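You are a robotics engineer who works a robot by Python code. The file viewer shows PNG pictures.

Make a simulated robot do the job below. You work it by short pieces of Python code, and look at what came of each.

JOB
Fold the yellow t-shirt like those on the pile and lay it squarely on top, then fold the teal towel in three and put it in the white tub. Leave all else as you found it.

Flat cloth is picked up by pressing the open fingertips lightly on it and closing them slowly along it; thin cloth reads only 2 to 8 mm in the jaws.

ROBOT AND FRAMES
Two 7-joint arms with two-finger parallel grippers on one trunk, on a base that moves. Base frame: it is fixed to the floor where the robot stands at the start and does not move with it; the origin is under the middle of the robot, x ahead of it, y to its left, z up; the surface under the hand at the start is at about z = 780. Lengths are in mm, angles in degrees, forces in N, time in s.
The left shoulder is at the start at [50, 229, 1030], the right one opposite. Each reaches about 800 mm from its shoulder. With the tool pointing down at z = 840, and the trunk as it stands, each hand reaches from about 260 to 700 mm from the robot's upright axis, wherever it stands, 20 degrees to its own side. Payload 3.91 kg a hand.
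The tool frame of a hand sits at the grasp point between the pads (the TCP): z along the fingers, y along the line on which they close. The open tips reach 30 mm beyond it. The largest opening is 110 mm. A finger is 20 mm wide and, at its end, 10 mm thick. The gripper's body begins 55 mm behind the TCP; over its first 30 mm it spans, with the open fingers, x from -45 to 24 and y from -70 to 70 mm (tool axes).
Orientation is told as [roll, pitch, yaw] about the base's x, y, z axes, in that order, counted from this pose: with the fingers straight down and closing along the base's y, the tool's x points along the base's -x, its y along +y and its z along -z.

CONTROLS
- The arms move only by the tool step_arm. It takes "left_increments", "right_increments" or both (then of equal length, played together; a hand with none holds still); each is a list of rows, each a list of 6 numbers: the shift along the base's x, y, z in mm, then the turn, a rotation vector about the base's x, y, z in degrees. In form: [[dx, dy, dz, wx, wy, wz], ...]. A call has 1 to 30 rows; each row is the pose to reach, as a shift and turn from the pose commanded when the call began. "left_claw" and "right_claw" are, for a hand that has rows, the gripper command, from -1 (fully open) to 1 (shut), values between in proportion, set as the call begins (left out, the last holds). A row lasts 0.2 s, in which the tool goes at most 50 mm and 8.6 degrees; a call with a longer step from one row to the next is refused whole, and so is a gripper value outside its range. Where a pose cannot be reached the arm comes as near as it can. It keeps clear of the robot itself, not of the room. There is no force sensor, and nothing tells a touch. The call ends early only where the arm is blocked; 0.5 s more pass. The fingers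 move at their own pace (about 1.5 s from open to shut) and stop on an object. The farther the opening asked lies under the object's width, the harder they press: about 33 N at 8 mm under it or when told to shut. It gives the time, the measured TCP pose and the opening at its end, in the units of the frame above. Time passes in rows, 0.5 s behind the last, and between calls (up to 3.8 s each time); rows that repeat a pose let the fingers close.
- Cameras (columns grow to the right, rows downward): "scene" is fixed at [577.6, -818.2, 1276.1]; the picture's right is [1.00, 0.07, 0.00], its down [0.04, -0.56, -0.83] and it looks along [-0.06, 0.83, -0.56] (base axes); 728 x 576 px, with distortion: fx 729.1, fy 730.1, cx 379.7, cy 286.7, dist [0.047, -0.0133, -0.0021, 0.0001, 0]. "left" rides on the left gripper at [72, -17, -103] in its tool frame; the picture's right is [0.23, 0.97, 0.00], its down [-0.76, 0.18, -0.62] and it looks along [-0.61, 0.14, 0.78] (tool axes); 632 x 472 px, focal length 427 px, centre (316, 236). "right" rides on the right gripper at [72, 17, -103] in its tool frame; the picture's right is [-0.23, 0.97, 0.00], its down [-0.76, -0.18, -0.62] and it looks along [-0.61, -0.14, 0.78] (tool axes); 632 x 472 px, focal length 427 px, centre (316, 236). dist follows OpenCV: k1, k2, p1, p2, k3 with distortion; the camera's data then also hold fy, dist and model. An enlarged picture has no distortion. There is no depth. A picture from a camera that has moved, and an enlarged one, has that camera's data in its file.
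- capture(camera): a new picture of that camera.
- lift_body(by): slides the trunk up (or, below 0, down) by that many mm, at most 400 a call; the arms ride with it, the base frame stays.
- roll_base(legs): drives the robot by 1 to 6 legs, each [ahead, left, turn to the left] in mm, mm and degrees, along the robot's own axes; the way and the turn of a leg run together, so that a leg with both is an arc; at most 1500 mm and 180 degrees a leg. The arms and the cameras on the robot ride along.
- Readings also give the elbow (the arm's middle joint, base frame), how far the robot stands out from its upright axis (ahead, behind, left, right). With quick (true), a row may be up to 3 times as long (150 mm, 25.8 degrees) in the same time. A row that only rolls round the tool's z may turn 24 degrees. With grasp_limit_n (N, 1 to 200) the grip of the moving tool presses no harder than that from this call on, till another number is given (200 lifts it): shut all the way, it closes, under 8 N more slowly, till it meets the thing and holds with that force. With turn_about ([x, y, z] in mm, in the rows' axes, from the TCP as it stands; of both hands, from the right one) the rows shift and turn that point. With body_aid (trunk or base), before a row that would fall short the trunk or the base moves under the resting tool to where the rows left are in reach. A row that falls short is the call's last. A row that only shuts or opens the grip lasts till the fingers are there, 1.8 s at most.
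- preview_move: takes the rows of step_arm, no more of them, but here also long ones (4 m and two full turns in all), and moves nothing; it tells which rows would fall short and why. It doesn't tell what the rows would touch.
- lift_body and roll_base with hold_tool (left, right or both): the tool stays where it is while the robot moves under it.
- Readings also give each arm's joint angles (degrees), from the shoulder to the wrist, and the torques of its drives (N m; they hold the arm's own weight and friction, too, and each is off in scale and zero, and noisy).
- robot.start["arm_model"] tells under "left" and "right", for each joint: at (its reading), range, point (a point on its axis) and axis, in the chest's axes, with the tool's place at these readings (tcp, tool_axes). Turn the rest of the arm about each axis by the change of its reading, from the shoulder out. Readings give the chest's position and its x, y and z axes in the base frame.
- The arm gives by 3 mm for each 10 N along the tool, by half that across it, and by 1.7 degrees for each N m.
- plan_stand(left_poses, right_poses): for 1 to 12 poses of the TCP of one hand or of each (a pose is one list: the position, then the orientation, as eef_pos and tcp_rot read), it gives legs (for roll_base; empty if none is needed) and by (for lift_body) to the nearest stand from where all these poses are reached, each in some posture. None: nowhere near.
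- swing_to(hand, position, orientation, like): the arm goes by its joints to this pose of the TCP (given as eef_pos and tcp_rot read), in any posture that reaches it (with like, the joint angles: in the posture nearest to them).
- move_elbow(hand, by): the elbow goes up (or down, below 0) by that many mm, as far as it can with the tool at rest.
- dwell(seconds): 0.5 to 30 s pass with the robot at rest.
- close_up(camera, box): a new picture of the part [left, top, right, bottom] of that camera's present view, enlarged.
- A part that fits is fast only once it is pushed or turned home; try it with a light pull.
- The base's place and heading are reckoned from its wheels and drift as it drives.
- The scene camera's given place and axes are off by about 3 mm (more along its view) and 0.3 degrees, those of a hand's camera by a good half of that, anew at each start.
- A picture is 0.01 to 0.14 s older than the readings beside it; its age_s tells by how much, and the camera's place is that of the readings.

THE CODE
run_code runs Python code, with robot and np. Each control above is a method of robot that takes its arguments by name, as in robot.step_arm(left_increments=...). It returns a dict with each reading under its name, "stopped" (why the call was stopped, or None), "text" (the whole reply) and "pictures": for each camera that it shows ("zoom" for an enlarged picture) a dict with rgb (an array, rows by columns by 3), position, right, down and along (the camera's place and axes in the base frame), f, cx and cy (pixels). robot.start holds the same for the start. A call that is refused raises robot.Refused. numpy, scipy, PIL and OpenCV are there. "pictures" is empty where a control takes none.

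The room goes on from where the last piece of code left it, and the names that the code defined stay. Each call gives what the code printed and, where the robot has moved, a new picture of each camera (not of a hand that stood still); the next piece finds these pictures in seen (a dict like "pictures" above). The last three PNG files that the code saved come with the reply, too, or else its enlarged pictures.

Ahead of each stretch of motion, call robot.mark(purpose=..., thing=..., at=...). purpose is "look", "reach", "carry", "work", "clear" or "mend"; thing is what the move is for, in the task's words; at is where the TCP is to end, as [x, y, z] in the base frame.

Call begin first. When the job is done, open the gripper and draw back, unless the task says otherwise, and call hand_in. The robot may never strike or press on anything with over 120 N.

Request:
begin()

```text
The code runs in /workdir/runs/start0.
clock: 0.0
left_eef_pos: [566.3, 79.2, 961.5]
left_tcp_rot: [0.0, -0.1, 0.1]
left_grip_width: 109.7
left_joint angles: [88.0, 9.1, -58.6, 58.9, 70.9, -115.2, 45.1]
left_joint torques: [16.18, 0.91, 3.46, 1.57, 0.06, -0.23, 0.17]
left_elbow: [357.2, 261.9, 1030.8]
right_eef_pos: [359.3, -208.9, 1008.0]
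right_tcp_rot: [-0.1, 0.0, -0.1]
right_grip_width: 110.1
right_joint angles: [97.2, 50.9, -64.4, 116.9, -70.4, 115.2, -108.5]
right_joint torques: [9.72, -0.05, 5.46, -1.33, -0.05, 0.04, -0.06]
right_elbow: [260.7, -455.9, 1065.9]
trunk travel left (down, up): [-250.0, 253.0]
robot x, y, heading: [-2.2, -2.0, -0.0]
stands out: [614.0, 295.0, 336.0, 526.0]
chest position: [0.0, -0.0, 1031.1]
chest axes: [[1.0, 0.0, 0.0], [0.0, 1.0, 0.0], [0.0, 0.0, 1.0]]
at 0 s; pictures: scene, right, left
```

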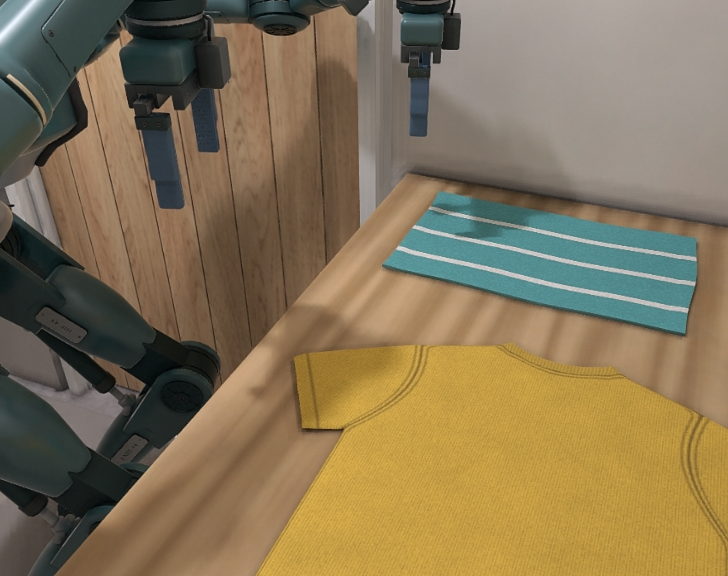

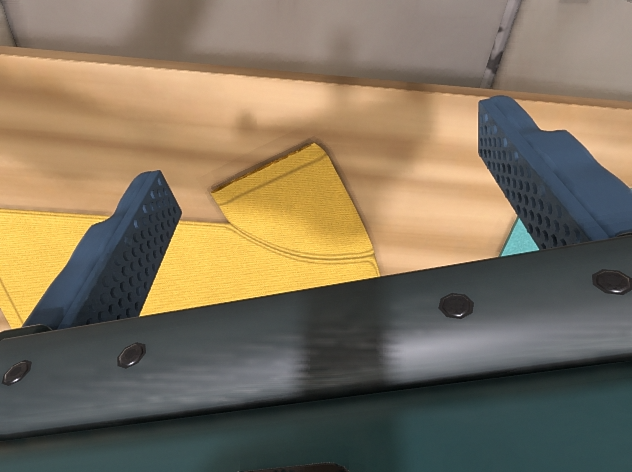

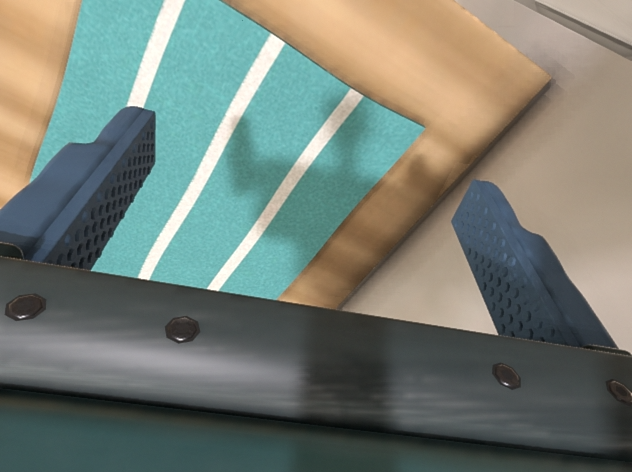

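```python
import numpy as np, json
s=robot.start
for k,v in s.items():
    if k=='pictures':
        for c,p in v.items():
            print(c,{kk:(vv if kk!='rgb' else vv.shape) for kk,vv in p.items()})
    else: print(k,v)
print([m for m in dir(robot) if not m.startswith('_')])
```

```text
stopped None
text clock: 0.0
left_eef_pos: [566.3, 79.2, 961.5]
left_tcp_rot: [0.0, -0.1, 0.1]
left_grip_width: 109.7
left_joint angles: [88.0, 9.1, -58.6, 58.9, 70.9, -115.2, 45.1]
left_joint torques: [16.18, 0.91, 3.46, 1.57, 0.06, -0.23, 0.17]
left_elbow: [357.2, 261.9, 1030.8]
right_eef_pos: [359.3, -208.9, 1008.0]
right_tcp_rot: [-0.1, 0.0, -0.1]
right_grip_width: 110.1
right_joint angles: [97.2, 50.9, -64.4, 116.9, -70.4, 115.2, -108.5]
right_joint torques: [9.72, -0.05, 5.46, -1.33, -0.05, 0.04, -0.06]
right_elbow: [260.7, -455.9, 1065.9]
trunk travel left (down, up): [-250.0, 253.0]
robot x, y, heading: [-2.2, -2.0, -0.0]
stands out: [614.0, 295.0, 336.0, 526.0]
chest position: [0.0, -0.0, 1031.1]
chest axes: [[1.0, 0.0, 0.0], [0.0, 1.0, 0.0], [0.0, 0.0, 1.0]]
clock 0.0
left_eef_pos [566.3, 79.2, 961.5]
left_tcp_rot [0.0, -0.1, 0.1]
left_grip_width 109.7
left_joint angles [88.0, 9.1, -58.6, 58.9, 70.9, -115.2, 45.1]
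left_joint torques [16.18, 0.91, 3.46, 1.57, 0.06, -0.23, 0.17]
left_elbow [357.2, 261.9, 1030.8]
right_eef_pos [359.3, -208.9, 1008.0]
right_tcp_rot [-0.1, 0.0, -0.1]
right_grip_width 110.1
right_joint angles [97.2, 50.9, -64.4, 116.9, -70.4, 115.2, -108.5]
right_joint torques [9.72, -0.05, 5.46, -1.33, -0.05, 0.04, -0.06]
right_elbow [260.7, -455.9, 1065.9]
trunk travel left (down, up) [-250.0, 253.0]
robot x, y, heading [-2.2, -2.0, -0.0]
stands out [614.0, 295.0, 336.0, 526.0]
chest position [0.0, -0.0, 1031.1]
chest axes [[1.0, 0.0, 0.0], [0.0, 1.0, 0.0], [0.0, 0.0, 1.0]]
scene {'position': array([ 577.6, -818.2, 1276.1]), 'right': array([0.9976, 0.069 , 0.    ]), 'down': array([ 0.0387, -0.5598, -0.8278]), 'along': array([-0.0571,  0.8258, -0.5611]), 'f': 729.1, 'cx': 379.7, 'cy': 286.7, 'fy': 730.1, 'dist': array([ 0.047 , -0.0133, -0.0021,  0.0001,  0.    ]), 'model': 'radial', 'age_s': 0.043, 'rgb': (576, 728, 3)}
right {'position': array([ 288. , -192.6, 1110.4]), 'right': array([ 2.268e-01,  9.739e-01, -2.000e-04]), 'down': array([ 0.761 , -0.177 ,  0.6242]), 'along': array([ 0.6079, -0.1417, -0.7813]), 'f': 426.9, 'cx': 316.0, 'cy': 236.0, 'age_s': 0.037, 'rgb': (472, 632, 3)}
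left {'position': array([ 494. ,   63.7, 1065.8]), 'right': array([-2.273e-01,  9.738e-01, -8.000e-04]), 'down': array([0.7613, 0.1781, 0.6235]), 'along': array([ 0.6074,  0.1411, -0.7818]), 'f': 426.9, 'cx': 316.0, 'cy': 236.0, 'age_s': 0.017, 'rgb': (472, 632, 3)}
arm_model {'left': {'at': [88.05, 9.05, -58.57, 58.92, 70.95, -115.17, 45.05], 'range': [[-66.0, 170.0], [-23.0, 147.0], [-147.0, 147.0], [2.0, 144.0], [-164.0, 164.0], [-115.0, 115.0], [-172.0, 172.0]], 'point': [[50.0, 164.6, 0.0], [50.0, 229.0, 0.0], [141.8, 243.6, -3.1], [359.0, 260.9, -0.1], [435.7, 210.8, 34.8], [566.2, 80.2, 121.5], [566.2, 80.2, 66.5]], 'axis': [[0.0, -1.0, 0.0], [0.0341, 0.0, 0.9994], [-0.987, -0.1573, 0.0336], [0.0529, -0.515, -0.8555], [-0.6396, 0.6405, -0.4251], [-0.7076, -0.7066, 0.0], [0.0002, -0.0001, 1.0]], 'slides': [False, False, False, False, False, False, False], 'tcp': [566.2, 80.2, -68.5], 'tool_axes': [[-1.0, -0.0002, 0.0002], [-0.0002, 1.0, 0.0001], [-0.0002, 0.0001, -1.0]]}, 'right': {'at': [97.22, 50.87, -64.39, 116.88, -70.38, 115.16, -108.54], 'range': [[-66.0, 170.0], [-23.0, 147.0], [-147.0, 147.0], [2.0, 144.0], [-164.0, 164.0], [-115.0, 115.0], [-172.0, 172.0]], 'point': [[50.0, -164.6, 0.0], [50.0, -229.0, 0.0], [108.2, -301.1, 7.4], [256.9, -458.1, 34.9], [301.4, -384.4, 81.8], [360.1, -209.3, 168.5], [360.1, -209.3, 113.5]], 'axis': [[0.0, -1.0, 0.0], [0.1257, 0.0, -0.9921], [0.6261, -0.7757, 0.0793], [-0.4459, -0.2728, 0.8525], [0.2874, 0.8584, 0.425], [-0.9482, 0.3177, -0.0004], [0.0003, -0.0003, -1.0]], 'slides': [False, False, False, False, False, False, False], 'tcp': [360.1, -209.3, -21.5], 'tool_axes': [[-1.0, -0.0003, -0.0003], [-0.0003, 1.0, -0.0003], [0.0003, -0.0003, -1.0]]}}
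['Refused', 'start']
at 0 s; pictures: none, as the robot has not moved
```

```python
import cv2
from PIL import Image
from scipy.spatial.transform import Rotation as Rot
np.set_printoptions(precision=1,suppress=True)
def Kmat(p): return np.array([[p['f'],0,p['cx']],[0,p.get('fy',p['f']),p['cy']],[0,0,1.]])
def Rm(p): return np.array([p['right'],p['down'],p['along']],float)
def ray(p,u,v):
    d=p.get('dist',None)
    if d is not None and np.any(np.array(d)!=0):
        x,y=cv2.undistortPoints(np.array([[[u,v]]],float),Kmat(p),np.array(d,float))[0,0]
    else:
        x=(u-p['cx'])/p['f']; y=(v-p['cy'])/p.get('fy',p['f'])
    return Rm(p).T@np.array([x,y,1.])
def px(p,u,v,z=780):
    r=ray(p,u,v); o=np.array(p['position'],float)
    return o+r*(z-o[2])/r[2]
def proj(p,P):
    P=np.atleast_2d(np.array(P,float))
    c=(P-np.array(p['position'],float))@Rm(p).T
    x=c[:,0]/c[:,2]; y=c[:,1]/c[:,2]
    d=p.get('dist',None)
    if d is not None:
        k1,k2,p1,p2,k3=d; r2=x*x+y*y
        f=1+k1*r2+k2*r2*r2+k3*r2**3
        x,y=x*f+2*p1*x*y+p2*(r2+2*x*x), y*f+p1*(r2+2*y*y)+2*p2*x*y
        bad=r2>1.0
    else: bad=np.zeros(len(x),bool)
    u=x*p['f']+p['cx']; v=y*p.get('fy',p['f'])+p['cy']
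    u[(c[:,2]<=1)|bad]=-1e4
    return np.stack([u,v],1)
def tri(pa,ua,pb,ub):
    ra=ray(pa,*ua); rb=ray(pb,*ub); oa=np.array(pa['position'],float); ob=np.array(pb['position'],float)
    t=np.linalg.lstsq(np.stack([ra,-rb],1),ob-oa,rcond=None)[0]
    A=oa+t[0]*ra; B=ob+t[1]*rb
    return (A+B)/2, np.linalg.norm(A-B)
def topdown(p,x0,x1,y0,y1,z=780,s=1.0,grid=50):
    # picture: up=+x, left=+y
    xs=np.arange(x1,x0,-1/s); ys=np.arange(y1,y0,-1/s)
    X,Y=np.meshgrid(xs,ys,indexing='ij')
    uv=proj(p,np.stack([X.ravel(),Y.ravel(),np.full(X.size,z)],1)).astype(np.float32)
    im=cv2.remap(np.ascontiguousarray(p['rgb']),uv[:,0].reshape(X.shape),uv[:,1].reshape(X.shape),cv2.INTER_LINEAR)
    if grid:
        ov=im.copy()
        for x in range(int(np.ceil(x0/grid))*grid,int(x1)+1,grid):
            r=int(round((x1-x)*s)); cv2.line(ov,(0,r),(im.shape[1],r),(255,255,255),1)
        for y in range(int(np.ceil(y0/grid))*grid,int(y1)+1,grid):
            c=int(round((y1-y)*s)); cv2.line(ov,(c,0),(c,im.shape[0]),(255,255,255),1)
        im=cv2.addWeighted(im,0.75,ov,0.25,0)
        for x in range(int(np.ceil(x0/grid))*grid,int(x1)+1,grid):
            r=int(round((x1-x)*s)); cv2.putText(im,str(x),(2,r-2),0,0.38,(255,0,0),1)
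        for y in range(int(np.ceil(y0/grid))*grid,int(y1)+1,grid):
            c=int(round((y1-y)*s)); cv2.putText(im,str(y),(c+1,12),0,0.38,(255,0,0),1)
    return im
def save(im,name): Image.fromarray(im).save(name)
P0=robot.start['pictures']
save(topdown(P0['scene'],250,1150,-700,400),'td_scene.png')
save(topdown(P0['right'],250,1150,-700,400),'td_right.png')
save(topdown(P0['left'],250,1150,-700,400),'td_left.png')
```

```text
at 0 s; pictures: td_scene.png, td_right.png, td_left.png
```

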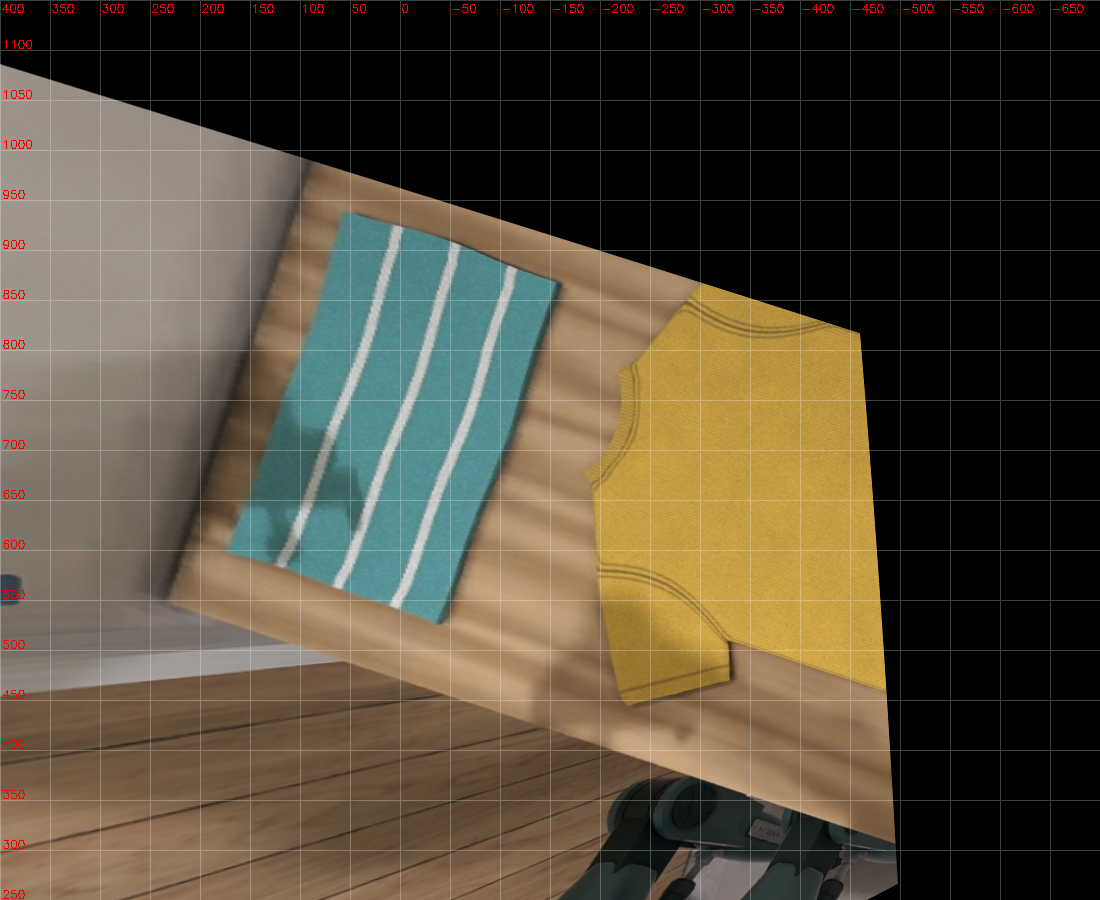

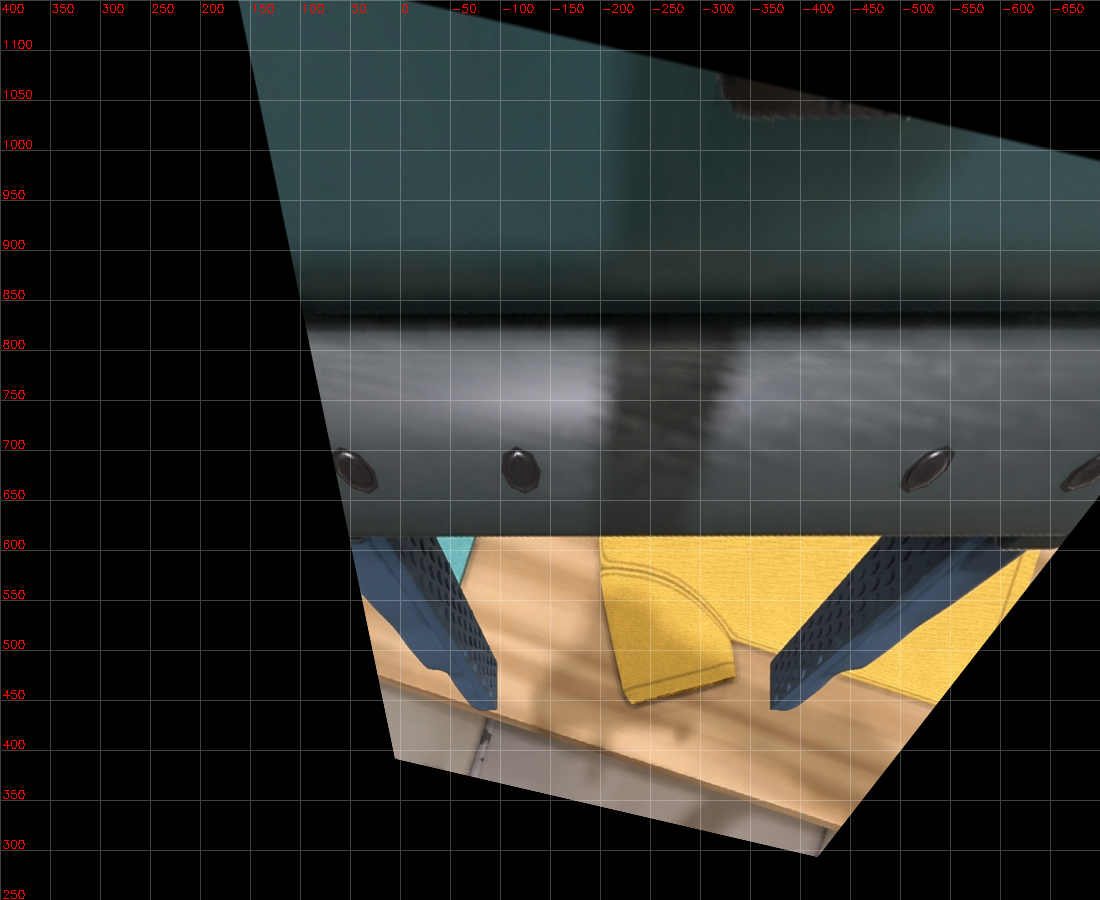

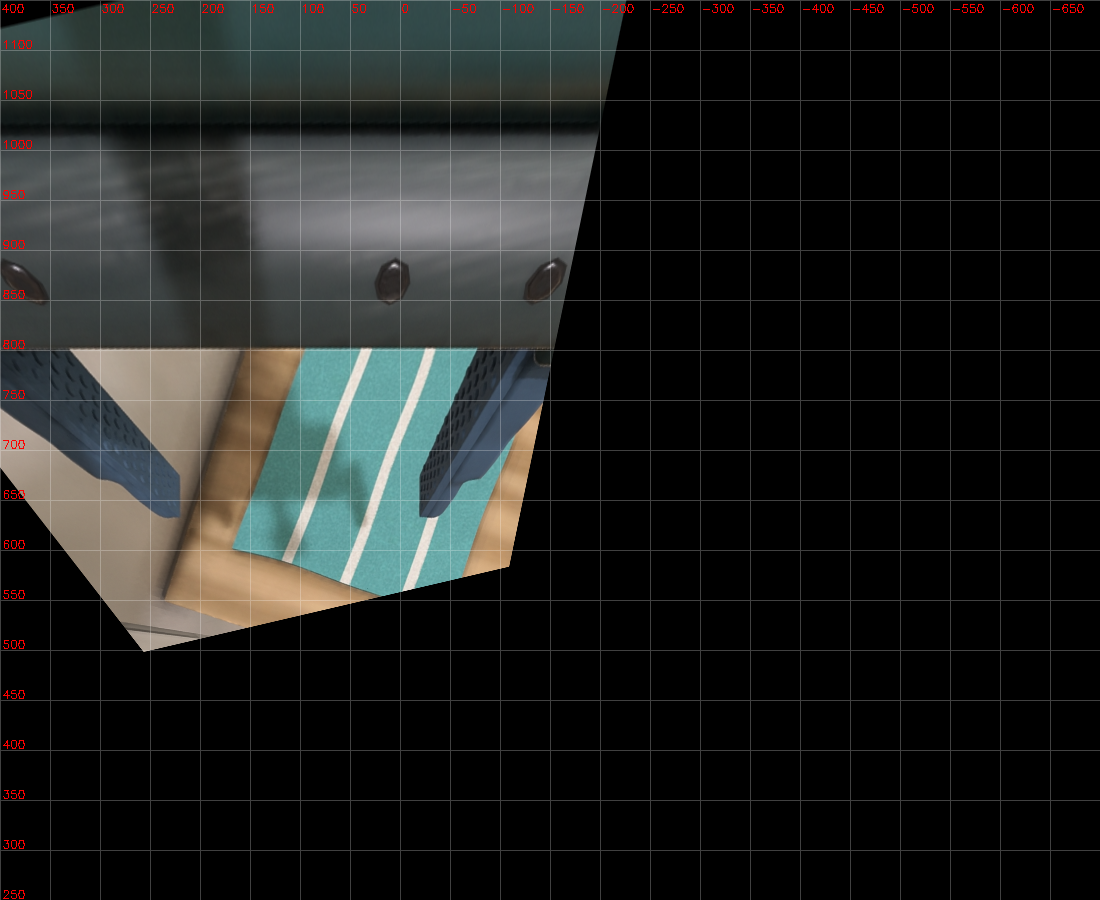

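```python
z1=robot.close_up(camera='scene',box=[270,320,520,500])['pictures']['zoom']
z2=robot.close_up(camera='scene',box=[360,150,728,360])['pictures']['zoom']
z3=robot.close_up(camera='scene',box=[470,320,728,576])['pictures']['zoom']
print({k:(v if k!='rgb' else v.shape) for k,v in z1.items()})
sc=P0['scene']
for nm,uv in dict(corner=(409,174),edge1=(58,574),edge2=(250,352),wall=(726,227)).items(): print(nm,px(sc,*uv))
print(tri(sc,(409,174),P0['left'],(551,79)))
print(tri(sc,(441,192),P0['left'],(426,127)))
print(tri(sc,(294,355),P0['right'],(315,142)))
print(tri(sc,(302,429),P0['right'],(212,191)))
```

```text
{'position': array([ 577.6, -818.2, 1276.1]), 'right': array([1. , 0.1, 0. ]), 'down': array([ 0. , -0.6, -0.8]), 'along': array([-0.1,  0.8, -0.6]), 'f': 2125.9, 'cx': 319.6, 'cy': -71.1, 'age_s': 0.043, 'rgb': (575, 728, 3)}
corner [551.2 228.5 780. ]
edge1 [ 309.9 -493.7  780. ]
edge2 [ 397.3 -221.8  780. ]
wall [987.6  88.  780. ]
(array([551.5, 239.3, 775.1]), np.float64(1.210084400030014))
(array([601.3, 168.7, 780.6]), np.float64(0.1998224880917701))
(array([ 445.3, -229.4,  784.1]), np.float64(2.2022844194971616))
(array([ 471.1, -332.5,  781.7]), np.float64(0.35412371013407373))
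at 0 s; pictures: 002_zoom.png, 003_zoom.png, 004_zoom.png
```

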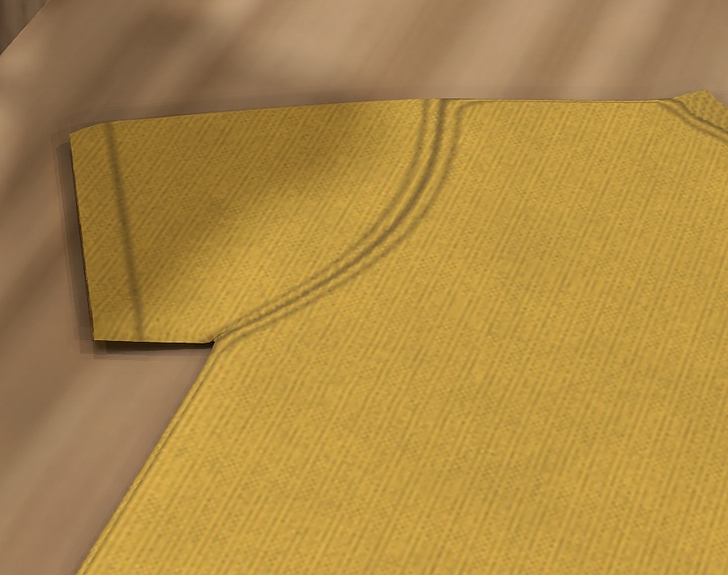

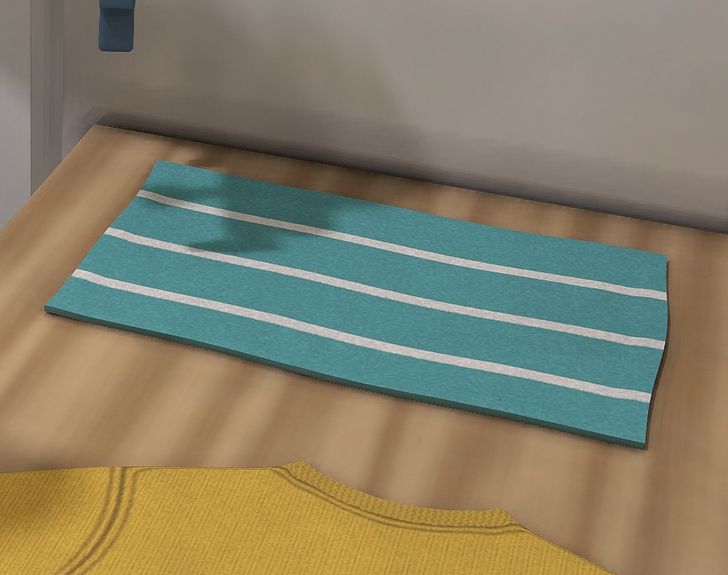

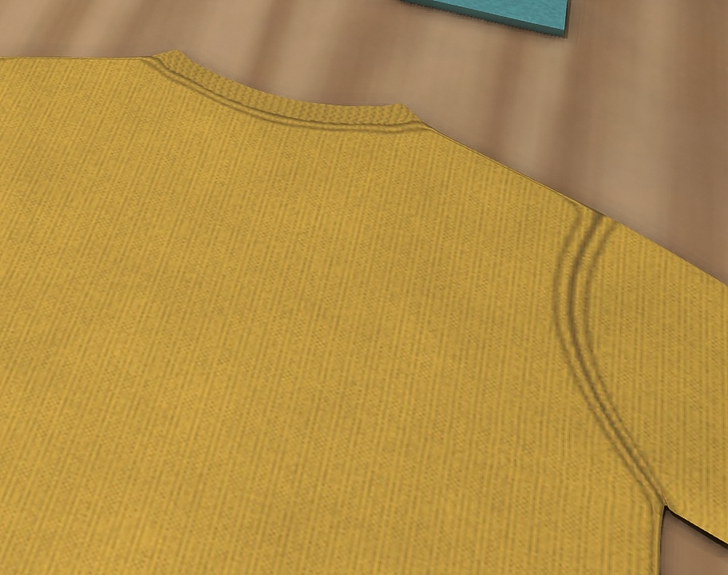

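```python
from scipy.spatial.transform import Slerp
R0=np.diag([-1.,1,-1])
def RR(rpy): return Rot.from_euler('xyz',rpy,degrees=True)
ST={'last':robot.start}
def upd(r):
    ST['last']=r; return r
def cur(h):
    r=ST['last']; return np.array(r[h+'_eef_pos'],float), RR(r[h+'_tcp_rot'])
def rows_from(h,poses):
    p0,r0=cur(h)
    return [list(np.round(np.r_[np.array(p)-p0,(r*r0.inv()).as_rotvec(degrees=True)],2)) for p,r in poses]
def seg(p0,r0,p1,r1,n,ease=True):
    sl=Slerp([0,1],Rot.concatenate([r0,r1])); out=[]
    for i in range(1,n+1):
        t=i/n
        if ease: t=0.5*t+0.5*(0.5-0.5*np.cos(np.pi*t))
        out.append((np.array(p0)+(np.array(p1)-np.array(p0))*t, sl(min(t,1.0))))
    return out
def nsteps(p0,r0,p1,r1,v=36,w=6.3):
    return max(2,int(np.ceil(max(np.linalg.norm(np.array(p1)-p0)/v,(r1*r0.inv()).magnitude()*57.3/w))))
def show(r):
    for k in ['stopped','clock','left_eef_pos','left_tcp_rot','left_grip_width','right_eef_pos','right_tcp_rot','right_grip_width','left_elbow','right_elbow','robot x, y, heading','chest position','stands out']:
        if k in r: print(k,r[k])
p,r=cur('right'); p1=np.array([370,-400,1130.]); r1=RR([0,-15,-58])
poses=seg(p,r,p1,r1,nsteps(p,r,p1,r1))
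print(len(poses))
print(robot.preview_move(right_increments=rows_from('right',poses))['text'])
```

```text
10
every row is in reach
at 0 s; pictures: scene
```

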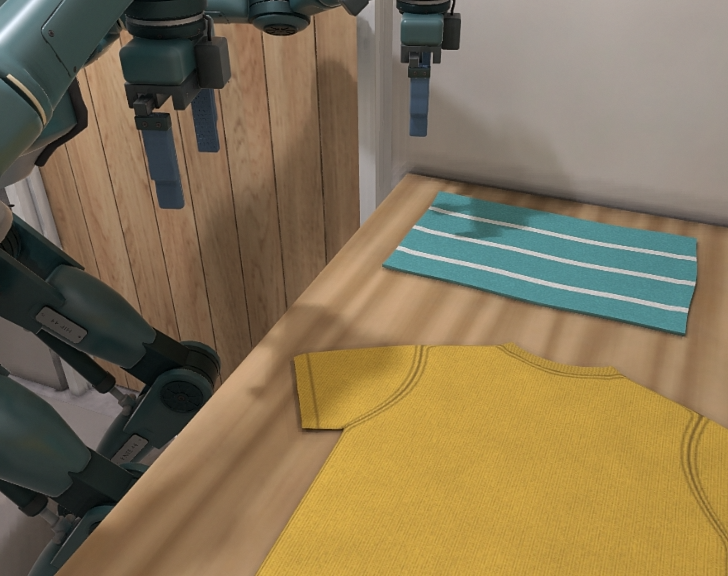

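```python
robot.mark(purpose='look',thing='the pile and the white tub',at=list(p1))
r=upd(robot.step_arm(right_increments=rows_from('right',poses))); show(r)
```

```text
stopped None
clock 2.5
left_eef_pos [566.3, 79.3, 961.5]
left_tcp_rot [0.0, -0.1, 0.1]
left_grip_width 109.7
right_eef_pos [371.4, -401.2, 1129.6]
right_tcp_rot [0.1, -14.9, -58.0]
right_grip_width 110.1
left_elbow [357.2, 261.9, 1030.8]
right_elbow [116.6, -496.2, 1172.6]
robot x, y, heading [-2.2, -2.0, -0.0]
chest position [0.0, -0.0, 1030.7]
stands out [614.0, 295.0, 336.0, 566.0]
at 2 s; pictures: scene, right
```

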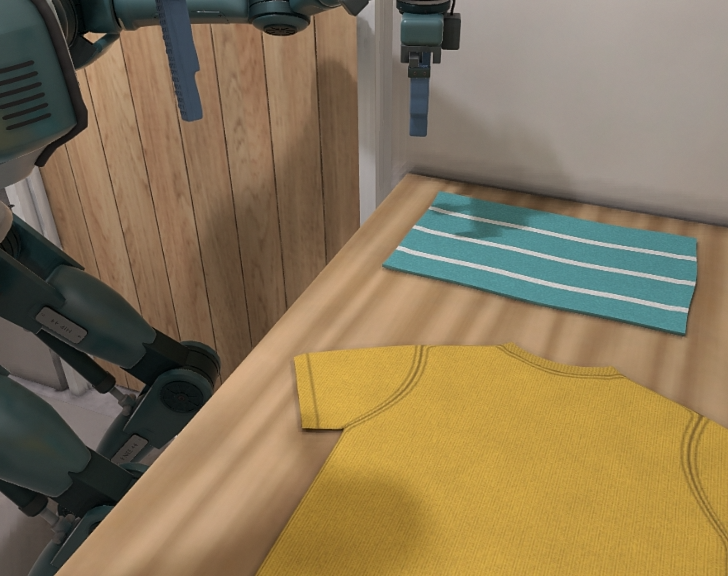

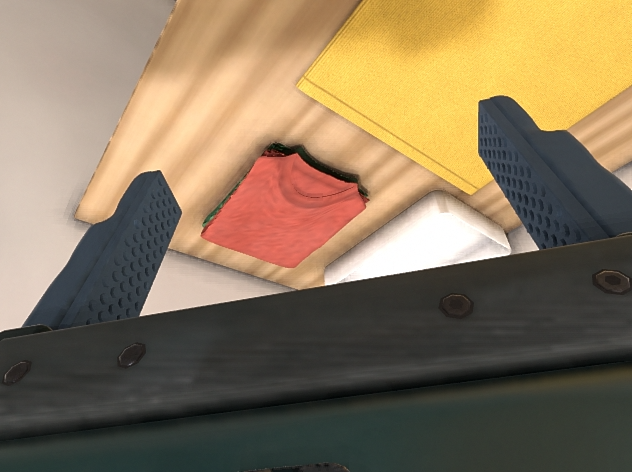

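```python
L1=seen['right']; S1=seen['scene']
zp=robot.close_up(camera='right',box=[180,120,390,280])['pictures']['zoom']
zt=robot.close_up(camera='right',box=[300,150,540,310])['pictures']['zoom']
TH=np.radians(-18.3); O=np.array([551.,235.]); U=np.array([np.cos(TH),np.sin(TH)]); V=np.array([-np.sin(TH),np.cos(TH)])
def T2B(u,v,z): return np.r_[O+u*U+v*V,z]
def B2T(p): d=np.array(p[:2])-O; return np.array([d@U,d@V,p[2]])
def tdT(p,u0,u1,v0,v1,z=780,s=1.0,grid=50):
    us=np.arange(u1,u0,-1/s); vs=np.arange(v1,v0,-1/s)
    A,B=np.meshgrid(us,vs,indexing='ij')
    XY=O+A.ravel()[:,None]*U+B.ravel()[:,None]*V
    uv=proj(p,np.c_[XY,np.full(A.size,z)]).astype(np.float32)
    im=cv2.remap(np.ascontiguousarray(p['rgb']),uv[:,0].reshape(A.shape),uv[:,1].reshape(A.shape),cv2.INTER_LINEAR)
    if grid:
        ov=im.copy()
        for x in range(int(np.ceil(u0/grid))*grid,int(u1)+1,grid):
            r=int(round((u1-x)*s)); cv2.line(ov,(0,r),(im.shape[1],r),(0,0,255),1)
        for y in range(int(np.ceil(v0/grid))*grid,int(v1)+1,grid):
            c=int(round((v1-y)*s)); cv2.line(ov,(c,0),(c,im.shape[0]),(0,0,255),1)
        im=cv2.addWeighted(im,0.8,ov,0.2,0)
        for x in range(int(np.ceil(u0/grid))*grid,int(u1)+1,grid):
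            r=int(round((u1-x)*s)); cv2.putText(im,str(x),(2,r-2),0,0.38,(255,0,0),1)
        for y in range(int(np.ceil(v0/grid))*grid,int(v1)+1,grid):
            c=int(round((v1-y)*s)); cv2.putText(im,str(y),(c+1,12),0,0.38,(255,0,0),1)
    return im
save(zp['rgb'],'zp.png'); save(zt['rgb'],'zt.png')
save(tdT(L1,-100,800,-1400,-300),'td.png')
```

```text
at 2 s; pictures: zp.png, zt.png, td.png
```

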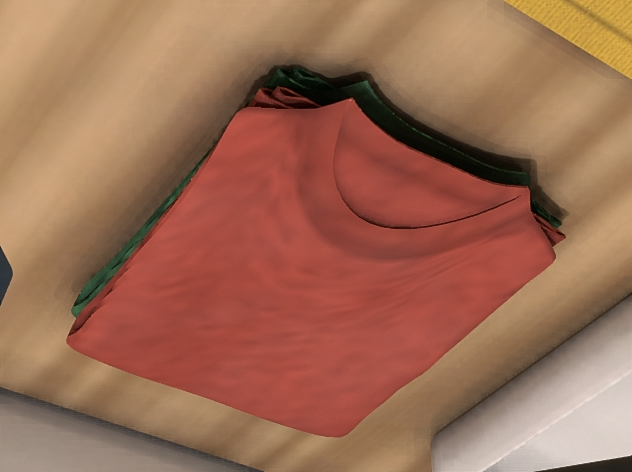

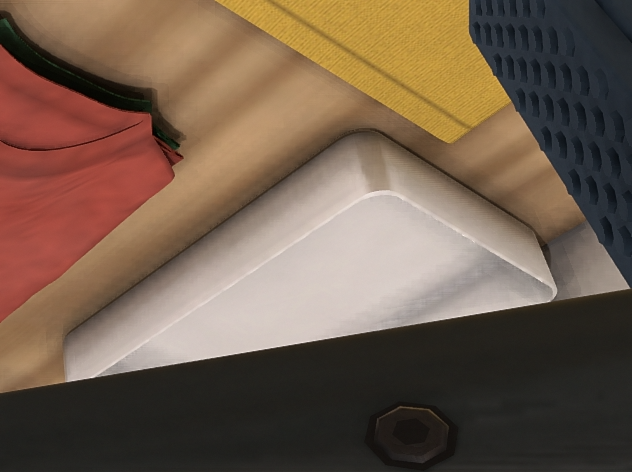

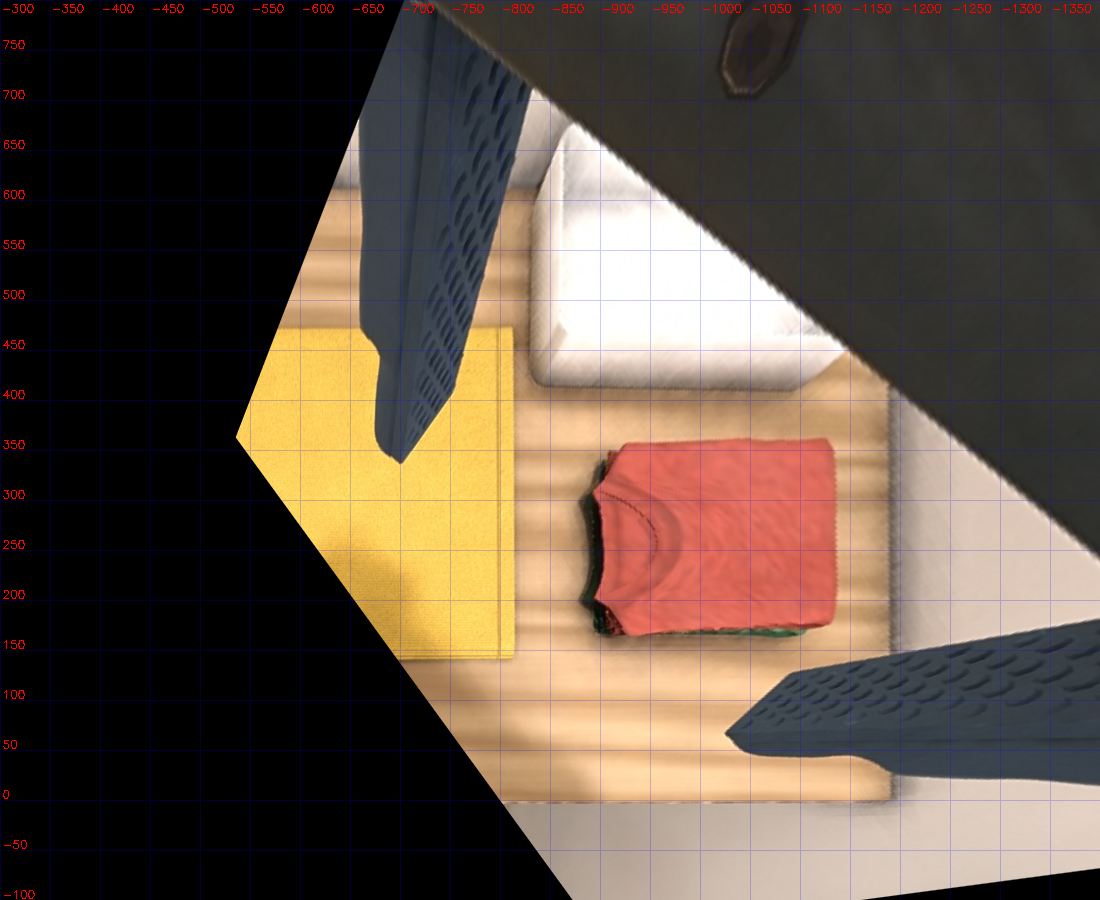

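```python
save(tdT(S1,-150,700,-900,100,z=781),'td_s.png')
for nm,uv in dict(sl_top=(294,355),sl_bot=(302,429),armpit=(343,428),sh=(423,345),neckL=(510,343),neckR=(612,366),shR=(701,415),edge=(259,574)).items(): print(nm,B2T(px(S1,*uv,z=782)))
for nm,uv in dict(armR=(665,506)).items(): print(nm,B2T(px(z3,*uv,z=782)))
for nm,uv in dict(hemN=(297,88),hemF=(471,195)).items(): print(nm,B2T(px(L1,*uv,z=781)))
for nm,uv in dict(a=(157,160),b=(667,255),c=(645,443),d=(45,306)).items(): print('towel',nm,B2T(px(z2,*uv,z=783)))
print('cam',B2T(L1['position']))
for y in (-60,-100,-140): 
    r_=ray(S1,190,392); o=S1['position']; print('knee',y,o+r_*(y-o[1])/r_[1])
for uu in (300,400,480,560):
    print(uu,robot.plan_stand(left_poses=[list(T2B(uu,-470,812))+[0,0,-18.3]],right_poses=[list(T2B(min(uu,460),-790,812))+[0,0,-18.3]])['text'])
```

```text
sl_top [  44.6 -470.8  782. ]
sl_bot [ 102.4 -564.3  782. ]
armpit [ 137.4 -548.6  782. ]
sh [ 165.6 -403.   782. ]
neckL [ 251.6 -364.   782. ]
neckR [ 358.2 -361.5  782. ]
shR [ 445.4 -402.8  782. ]
edge [ 142.4 -712.2  782. ]
armR [ 473.5 -549.2  782. ]
hemN [ 145.4 -813.5  781. ]
hemF [ 473.4 -811.3  781. ]
towel a [ 65.9 -50.6 783. ]
towel b [425.5 -54.8 783. ]
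towel c [ 424.2 -276.3  783. ]
towel d [  65. -271.  783.]
cam [ -34.6 -586.7 1211.5]
knee -60 [254.2 -60.  567. ]
knee -100 [ 271.3 -100.   604.4]
knee -140 [ 288.3 -140.   641.8]
300 legs: [[225.0, -225.0, 0.0], [0.0, 0.0, -15.0]]
by: 0.0
400 legs: [[225.0, -300.0, 0.0], [0.0, 0.0, -15.0]]
by: 0.0
480 legs: None
by: None
560 legs: None
by: None
at 2 s; pictures: scene, td_s.png
```

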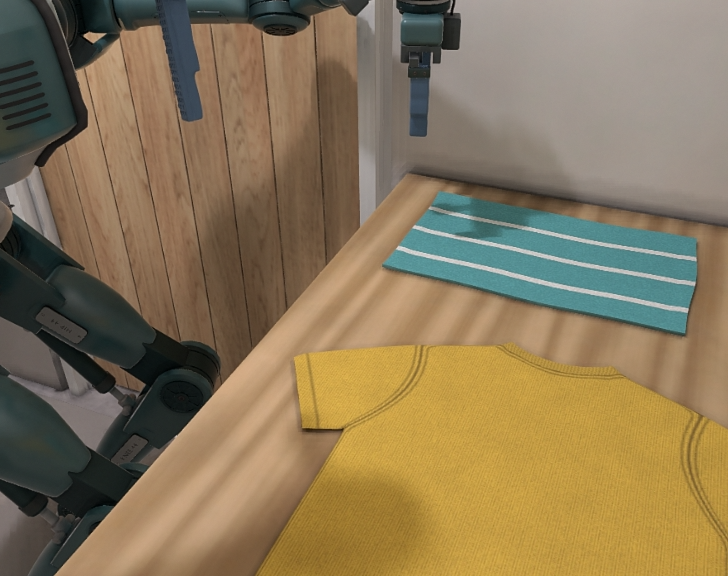

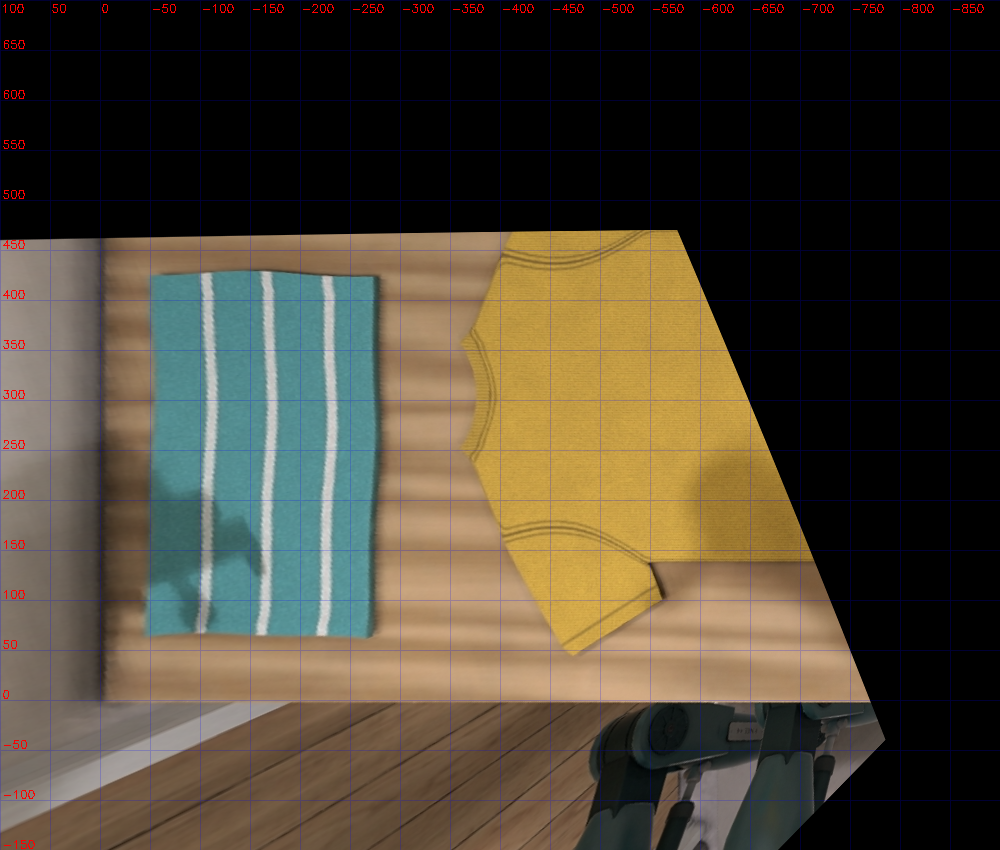

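```python
def stand(lp=None,rp=None):
    kw={}
    if lp: kw['left_poses']=lp
    if rp: kw['right_poses']=rp
    r=robot.plan_stand(**kw)
    if r['legs'] is None: return None
    x,y,h=ST['last']['robot x, y, heading']
    for a,b,t in r['legs']:
        c,s=np.cos(np.radians(h)),np.sin(np.radians(h)); x+=c*a-s*b; y+=s*a+c*b; h+=t
    return B2T([x,y,0])[:2],h,r['by'],r['legs']
for pit in (0,-20,-35,-45):
  for uu in (440,480,520,560,600):
    print(pit,uu,stand(lp=[list(T2B(uu,-480,808))+[0,pit,-18.3]]))
zz=robot.close_up(camera='scene',box=[0,130,330,576])
```

```text
0 440 (array([-237.7, -565.2]), -60.0, 0.0, [[150.0, -225.0, 0.0], [0.0, 0.0, -60.0]])
0 480 (array([-213.6, -399.3]), -90.0, 0.0, [[225.0, -75.0, 0.0], [0.0, 0.0, -90.0]])
0 520 (array([-213.6, -399.3]), -90.0, 0.0, [[225.0, -75.0, 0.0], [0.0, 0.0, -90.0]])
0 560 (array([-213.6, -399.3]), -90.0, 0.0, [[225.0, -75.0, 0.0], [0.0, 0.0, -90.0]])
0 600 (array([ 1041.7, -1090. ]), 30.0, 0.0, [[1200.0, -1125.0, 0.0], [0.0, 0.0, 30.0]])
-20 440 (array([-143. , -612.9]), -15.0, 0.0, [[225.0, -300.0, 0.0], [0.0, 0.0, -15.0]])
-20 480 (array([-213.6, -399.3]), -60.0, 0.0, [[225.0, -75.0, 0.0], [0.0, 0.0, -60.0]])
-20 520 (array([-214.2, -636.4]), -60.0, 0.0, [[150.0, -300.0, 0.0], [0.0, 0.0, -60.0]])
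-20 560 (array([-213.6, -399.3]), -90.0, 0.0, [[225.0, -75.0, 0.0], [0.0, 0.0, -90.0]])
-20 600 (array([-213.6, -399.3]), -90.0, 0.0, [[225.0, -75.0, 0.0], [0.0, 0.0, -90.0]])
-35 440 (array([-143. , -612.9]), -15.0, 0.0, [[225.0, -300.0, 0.0], [0.0, 0.0, -15.0]])
-35 480 (array([-143. , -612.9]), -15.0, 0.0, [[225.0, -300.0, 0.0], [0.0, 0.0, -15.0]])
-35 520 (array([-213.6, -399.3]), -60.0, 0.0, [[225.0, -75.0, 0.0], [0.0, 0.0, -60.0]])
-35 560 (array([-214.2, -636.4]), -60.0, 0.0, [[150.0, -300.0, 0.0], [0.0, 0.0, -60.0]])
-35 600 (array([-213.6, -399.3]), -90.0, 0.0, [[225.0, -75.0, 0.0], [0.0, 0.0, -90.0]])
-45 440 (array([-166.5, -541.7]), -15.0, 0.0, [[225.0, -225.0, 0.0], [0.0, 0.0, -15.0]])
-45 480 (array([-143. , -612.9]), -15.0, 0.0, [[225.0, -300.0, 0.0], [0.0, 0.0, -15.0]])
-45 520 (array([-166.5, -541.7]), -30.0, 0.0, [[225.0, -225.0, 0.0], [0.0, 0.0, -30.0]])
-45 560 (array([-237.7, -565.2]), -60.0, 0.0, [[150.0, -225.0, 0.0], [0.0, 0.0, -60.0]])
-45 600 (array([-214.2, -636.4]), -60.0, -100.0, [[150.0, -300.0, 0.0], [0.0, 0.0, -60.0]])
at 2 s; pictures: scene, 036_zoom.png
```

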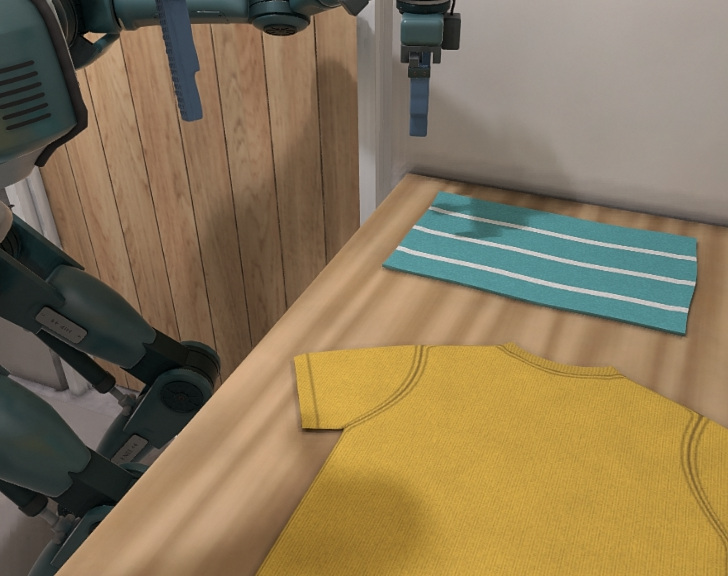

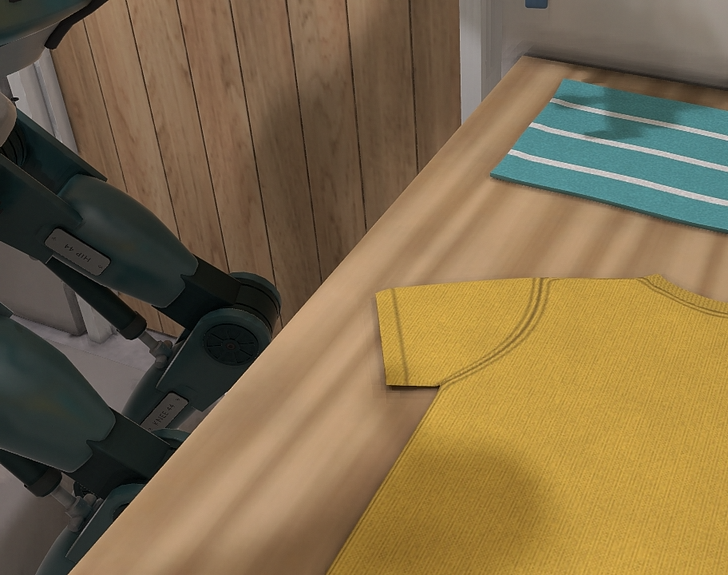

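```python
AM=robot.start['arm_model']
def fk(h,q):
    m=AM[h]; R=np.eye(3); t=np.zeros(3); pts=[]
    for i in range(7):
        p=np.array(m['point'][i]); a=np.array(m['axis'][i]); a=a/np.linalg.norm(a)
        pts.append(R@p+t)
        Ri=Rot.from_rotvec(a*np.radians(q[i]-m['at'][i])).as_matrix()
        t=R@(p-Ri@p)+t; R=R@Ri
    return R@np.array(m['tcp'])+t, R@np.array(m['tool_axes']).T, np.array(pts)
r=ST['last']
for h in ('left','right'):
    q=r[h+'_joint angles']; p,Rt,pts=fk(h,q)
    print(h,q,p+np.array(r['chest position']),Rot.from_matrix(Rt@R0).as_euler('xyz',degrees=True),pts[3]+r['chest position'])
    p,Rt,pts=fk(h,[0,0,0,0,0,0,0]); print(p,np.round(Rt,2),pts)
print(r['text'])
```

```text
left [88.1, 9.0, -58.6, 58.9, 71.0, -115.2, 45.0] [566.   79.8 962.5] [ 0.   0.  -0.1] [ 359.   260.6 1030.9]
[  50.1  228.9 -799.9] [[-1. -0.  0.]
 [-0.  1. -0.]
 [-0. -0. -1.]] [[  50.   164.6    0. ]
 [  50.   229.     0. ]
 [  50.   229.   -93. ]
 [  70.   228.9 -310. ]
 [  50.   228.9 -406. ]
 [  50.   229.  -609.9]
 [  50.   229.  -664.9]]
right [159.2, 62.5, -123.2, 98.2, -73.1, 115.2, -94.8] [ 371.5 -401.6 1130.8] [  0.1 -15.  -58. ] [ 116.3 -496.3 1174.5]
[  50.  -228.9 -800. ] [[-1. -0.  0.]
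 [-0.  1.  0.]
 [-0.  0. -1.]] [[  50.  -164.6    0. ]
 [  50.  -229.     0. ]
 [  50.  -229.   -93. ]
 [  70.  -228.9 -310. ]
 [  50.  -229.  -406. ]
 [  50.1 -228.9 -610. ]
 [  50.  -228.9 -665. ]]
clock: 2.5
left_eef_pos: [566.3, 79.3, 961.5]
left_tcp_rot: [0.0, -0.1, 0.1]
left_grip_width: 109.7
left_joint angles: [88.1, 9.0, -58.6, 58.9, 71.0, -115.2, 45.0]
left_joint torques: [16.43, 0.3, 3.42, 1.07, 0.03, -0.38, 0.11]
left_elbow: [357.2, 261.9, 1030.8]
right_eef_pos: [371.4, -401.2, 1129.6]
right_tcp_rot: [0.1, -14.9, -58.0]
right_grip_width: 110.1
right_joint angles: [159.2, 62.5, -123.2, 98.2, -73.1, 115.2, -94.8]
right_joint torques: [6.98, -7.39, 5.2, -2.78, -0.19, 0.05, -0.07]
right_elbow: [116.6, -496.2, 1172.6]
right joints allow a turn about the tool's z of: [270.0, -70.0]
trunk travel left (down, up): [-250.0, 253.0]
robot x, y, heading: [-2.2, -2.0, -0.0]
stands out: [614.0, 295.0, 336.0, 566.0]
chest position: [0.0, -0.0, 1030.7]
chest axes: [[1.0, 0.0, 0.0], [0.0, 1.0, 0.0], [0.0, 0.0, 1.0]]
at 2 s; pictures: none, as the robot has not moved
```

```python
from scipy.optimize import least_squares
def ik(h,p,R,q0,w=0.02):
    # p,R in chest frame (R tool matrix)
    lo=np.array(AM[h]['range'])[:,0]; hi=np.array(AM[h]['range'])[:,1]
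    q0=np.clip(np.array(q0,float),lo+1e-3,hi-1e-3)
    def f(q):
        pp,RR_,_=fk(h,q)
        return np.r_[pp-p,3*Rot.from_matrix(RR_@R.T).as_rotvec(degrees=True),w*(q-q0)]
    s=least_squares(f,q0,bounds=(lo,hi),max_nfev=60)
    e=f(s.x); return s.x,np.linalg.norm(e[:3]),np.linalg.norm(e[3:6])/3
def simpath(h,q,poses,chest,head):
    Rz=Rot.from_euler('z',head,degrees=True).as_matrix(); out=[]
    for p,r in poses:
        q,e1,e2=ik(h,Rz.T@(np.array(p)-chest),Rz.T@r.as_matrix()@R0,q)
        pts=fk(h,q)[2]@Rz.T+chest
        out.append((q,e1,e2,pts))
    return out
def test(h,wps,chest=np.array([0,0,1031.]),q=None):
    q=ST['last'][h+'_joint angles'] if q is None else q
    p,Rt,_=fk(h,q); p=p+chest; r=Rot.from_matrix(Rt@R0)
    for w in wps:
        p1=np.array(w[:3],float); r1=RR(w[3:])
        o=simpath(h,q,seg(p,r,p1,r1,nsteps(p,r,p1,r1,80,15)),chest,0)
        q=o[-1][0]; print(h,w,'q',np.round(q),'err %.1f %.1f'%(max(x[1] for x in o),max(x[2] for x in o)),'elbow',np.round(o[-1][3][3]))
        p,r=p1,r1
    return q
test('left',[[330,120,900,0,0,-90],[330,120,808,0,0,-90],[470,120,920,0,0,-90],[600,120,815,0,0,-90]])
test('left',[[330,120,900,0,0,89],[330,120,808,0,0,89],[470,120,920,0,0,89],[600,120,815,0,0,89]])
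test('right',[[400,-180,900,0,0,0],[400,-180,900,0,0,89],[400,-180,808,0,0,89],[470,-180,860,0,0,89],[540,-180,815,0,0,89]])
test('right',[[400,-180,900,0,0,-90],[400,-180,808,0,0,-90],[470,-180,860,0,0,-90],[540,-180,815,0,0,-90]])
```

```text
left [330, 120, 900, 0, 0, -90] q [  74.   35.  -60.  127.   92. -114.   -1.] err 0.0 0.0 elbow [306. 394. 968.]
left [330, 120, 808, 0, 0, -90] q [  64.   38.  -69.  128.   76. -105.   -6.] err 0.0 0.0 elbow [281. 407. 924.]
left [470, 120, 920, 0, 0, -90] q [  81.   28.  -63.   95.   83. -113.  -26.] err 0.0 0.0 elbow [330. 360. 995.]
left [600, 120, 815, 0, 0, -90] q [ 79.  14. -71.  54.  72. -96. -53.] err 0.0 0.0 elbow [351. 286. 978.]
left [330, 120, 900, 0, 0, 89] q [ 118.   39. -107.  127.  108.  -78.  172.] err 0.0 0.0 elbow [ 275.  411. 1144.]
left [330, 120, 808, 0, 0, 89] q [ 130.   22. -140.  128.  106.  -45.  172.] err 0.0 0.0 elbow [ 285.  332. 1207.]
left [470, 120, 920, 0, 0, 89] q [ 129.   23. -129.   95.  125.  -70.  142.] err 0.0 0.0 elbow [ 285.  338. 1203.]
left [600, 120, 815, 0, 0, 89] q [ 104.   10. -129.   54.  125.  -71.  123.] err 0.0 0.0 elbow [ 352.  265. 1094.]
right [400, -180, 900, 0, 0, 0] q [ 125.   44. -120.  116.  -70.   76. -117.] err 0.0 0.0 elbow [ 249. -432. 1156.]
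right [400, -180, 900, 0, 0, 89] q [  95.   44.  -84.  124.  -90.  101. -172.] err 33.1 19.4 elbow [ 286. -430. 1053.]
right [400, -180, 808, 0, 0, 89] q [ 130.   27. -147.  128.  -95.   44. -172.] err 24.2 18.0 elbow [ 276. -359. 1200.]
right [470, -180, 860, 0, 0, 89] q [ 135.   24. -147.  120.  -93.   43. -172.] err 29.9 24.4 elbow [ 265. -345. 1222.]
right [540, -180, 815, 0, 0, 89] q [ 124.   21. -147.  107. -100.   39. -172.] err 31.3 27.6 elbow [ 303. -332. 1179.]
right [400, -180, 900, 0, 0, -90] q [ 130.   41. -127.  116.  -66.   71.  -29.] err 0.0 0.0 elbow [ 244. -421. 1179.]
right [400, -180, 808, 0, 0, -90] q [ 120.   39. -133.  117.  -78.   60.  -24.] err 0.0 0.0 elbow [ 275. -411. 1144.]
right [470, -180, 860, 0, 0, -90] q [ 120.   35. -127.  100.  -68.   69.  -37.] err 0.0 0.0 elbow [ 284. -393. 1152.]
right [540, -180, 815, 0, 0, -90] q [ 109.   27. -126.   80.  -67.   68.  -47.] err 0.0 0.0 elbow [ 321. -356. 1112.]
at 2 s; pictures: none, as the robot has not moved
```

```python
def claw(w): return float(np.clip(1-2*w/110.,-1,1))
def go(left=None,right=None,lc=None,rc=None,n=None,v=36,w=6.3,ease=True,**kw):
    tg={'left':left,'right':right}; tg={h:t for h,t in tg.items() if t is not None}
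    if n is None: n=max(nsteps(*cur(h),t[0],t[1],v,w) for h,t in tg.items())
    a={h+'_increments':rows_from(h,seg(*cur(h),t[0],t[1],n,ease)) for h,t in tg.items()}
    if lc is not None: a['left_claw']=claw(lc)
    if rc is not None: a['right_claw']=claw(rc)
    return upd(robot.step_arm(**a,**kw))
robot.mark(purpose='reach',thing='yellow t-shirt, near hem corner',at=list(T2B(161,-798,940)))
r=go(right=(np.array([411,-178,940.]),RR([0,0,-90])),rc=60); show(r); print(r['right_joint angles'])
if r['stopped'] is None:
    r=upd(robot.roll_base(legs=[[163.6,-251.3,-18.3]])); show(r)
    x,y,h=r['robot x, y, heading']; print(B2T([x,y,0]))
```

```text
stopped None
clock 4.7
left_eef_pos [566.4, 79.2, 961.5]
left_tcp_rot [0.0, -0.1, 0.1]
left_grip_width 109.7
right_eef_pos [412.6, -175.6, 940.1]
right_tcp_rot [-0.3, -0.4, -90.0]
right_grip_width 60.4
left_elbow [357.2, 261.9, 1030.8]
right_elbow [240.5, -414.5, 1193.4]
robot x, y, heading [-2.2, -2.0, -0.0]
chest position [0.1, -0.0, 1031.0]
stands out [614.0, 295.0, 336.0, 483.0]
[133.5, 39.3, -125.2, 110.4, -60.5, 76.4, -33.0]
stopped None
clock 7.4
left_eef_pos [681.6, -388.1, 962.0]
left_tcp_rot [0.1, 0.1, -19.1]
left_grip_width 109.7
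right_eef_pos [452.2, -581.0, 940.4]
right_tcp_rot [-0.3, -0.2, -109.0]
right_grip_width 60.4
left_elbow [546.3, -150.5, 1029.8]
right_elbow [210.8, -745.5, 1193.1]
robot x, y, heading [122.5, -275.9, -19.1]
chest position [119.9, -277.8, 1029.1]
stands out [615.0, 295.0, 335.0, 485.0]
[-246.4 -619.6    0. ]
at 7 s; pictures: scene, right, left
```

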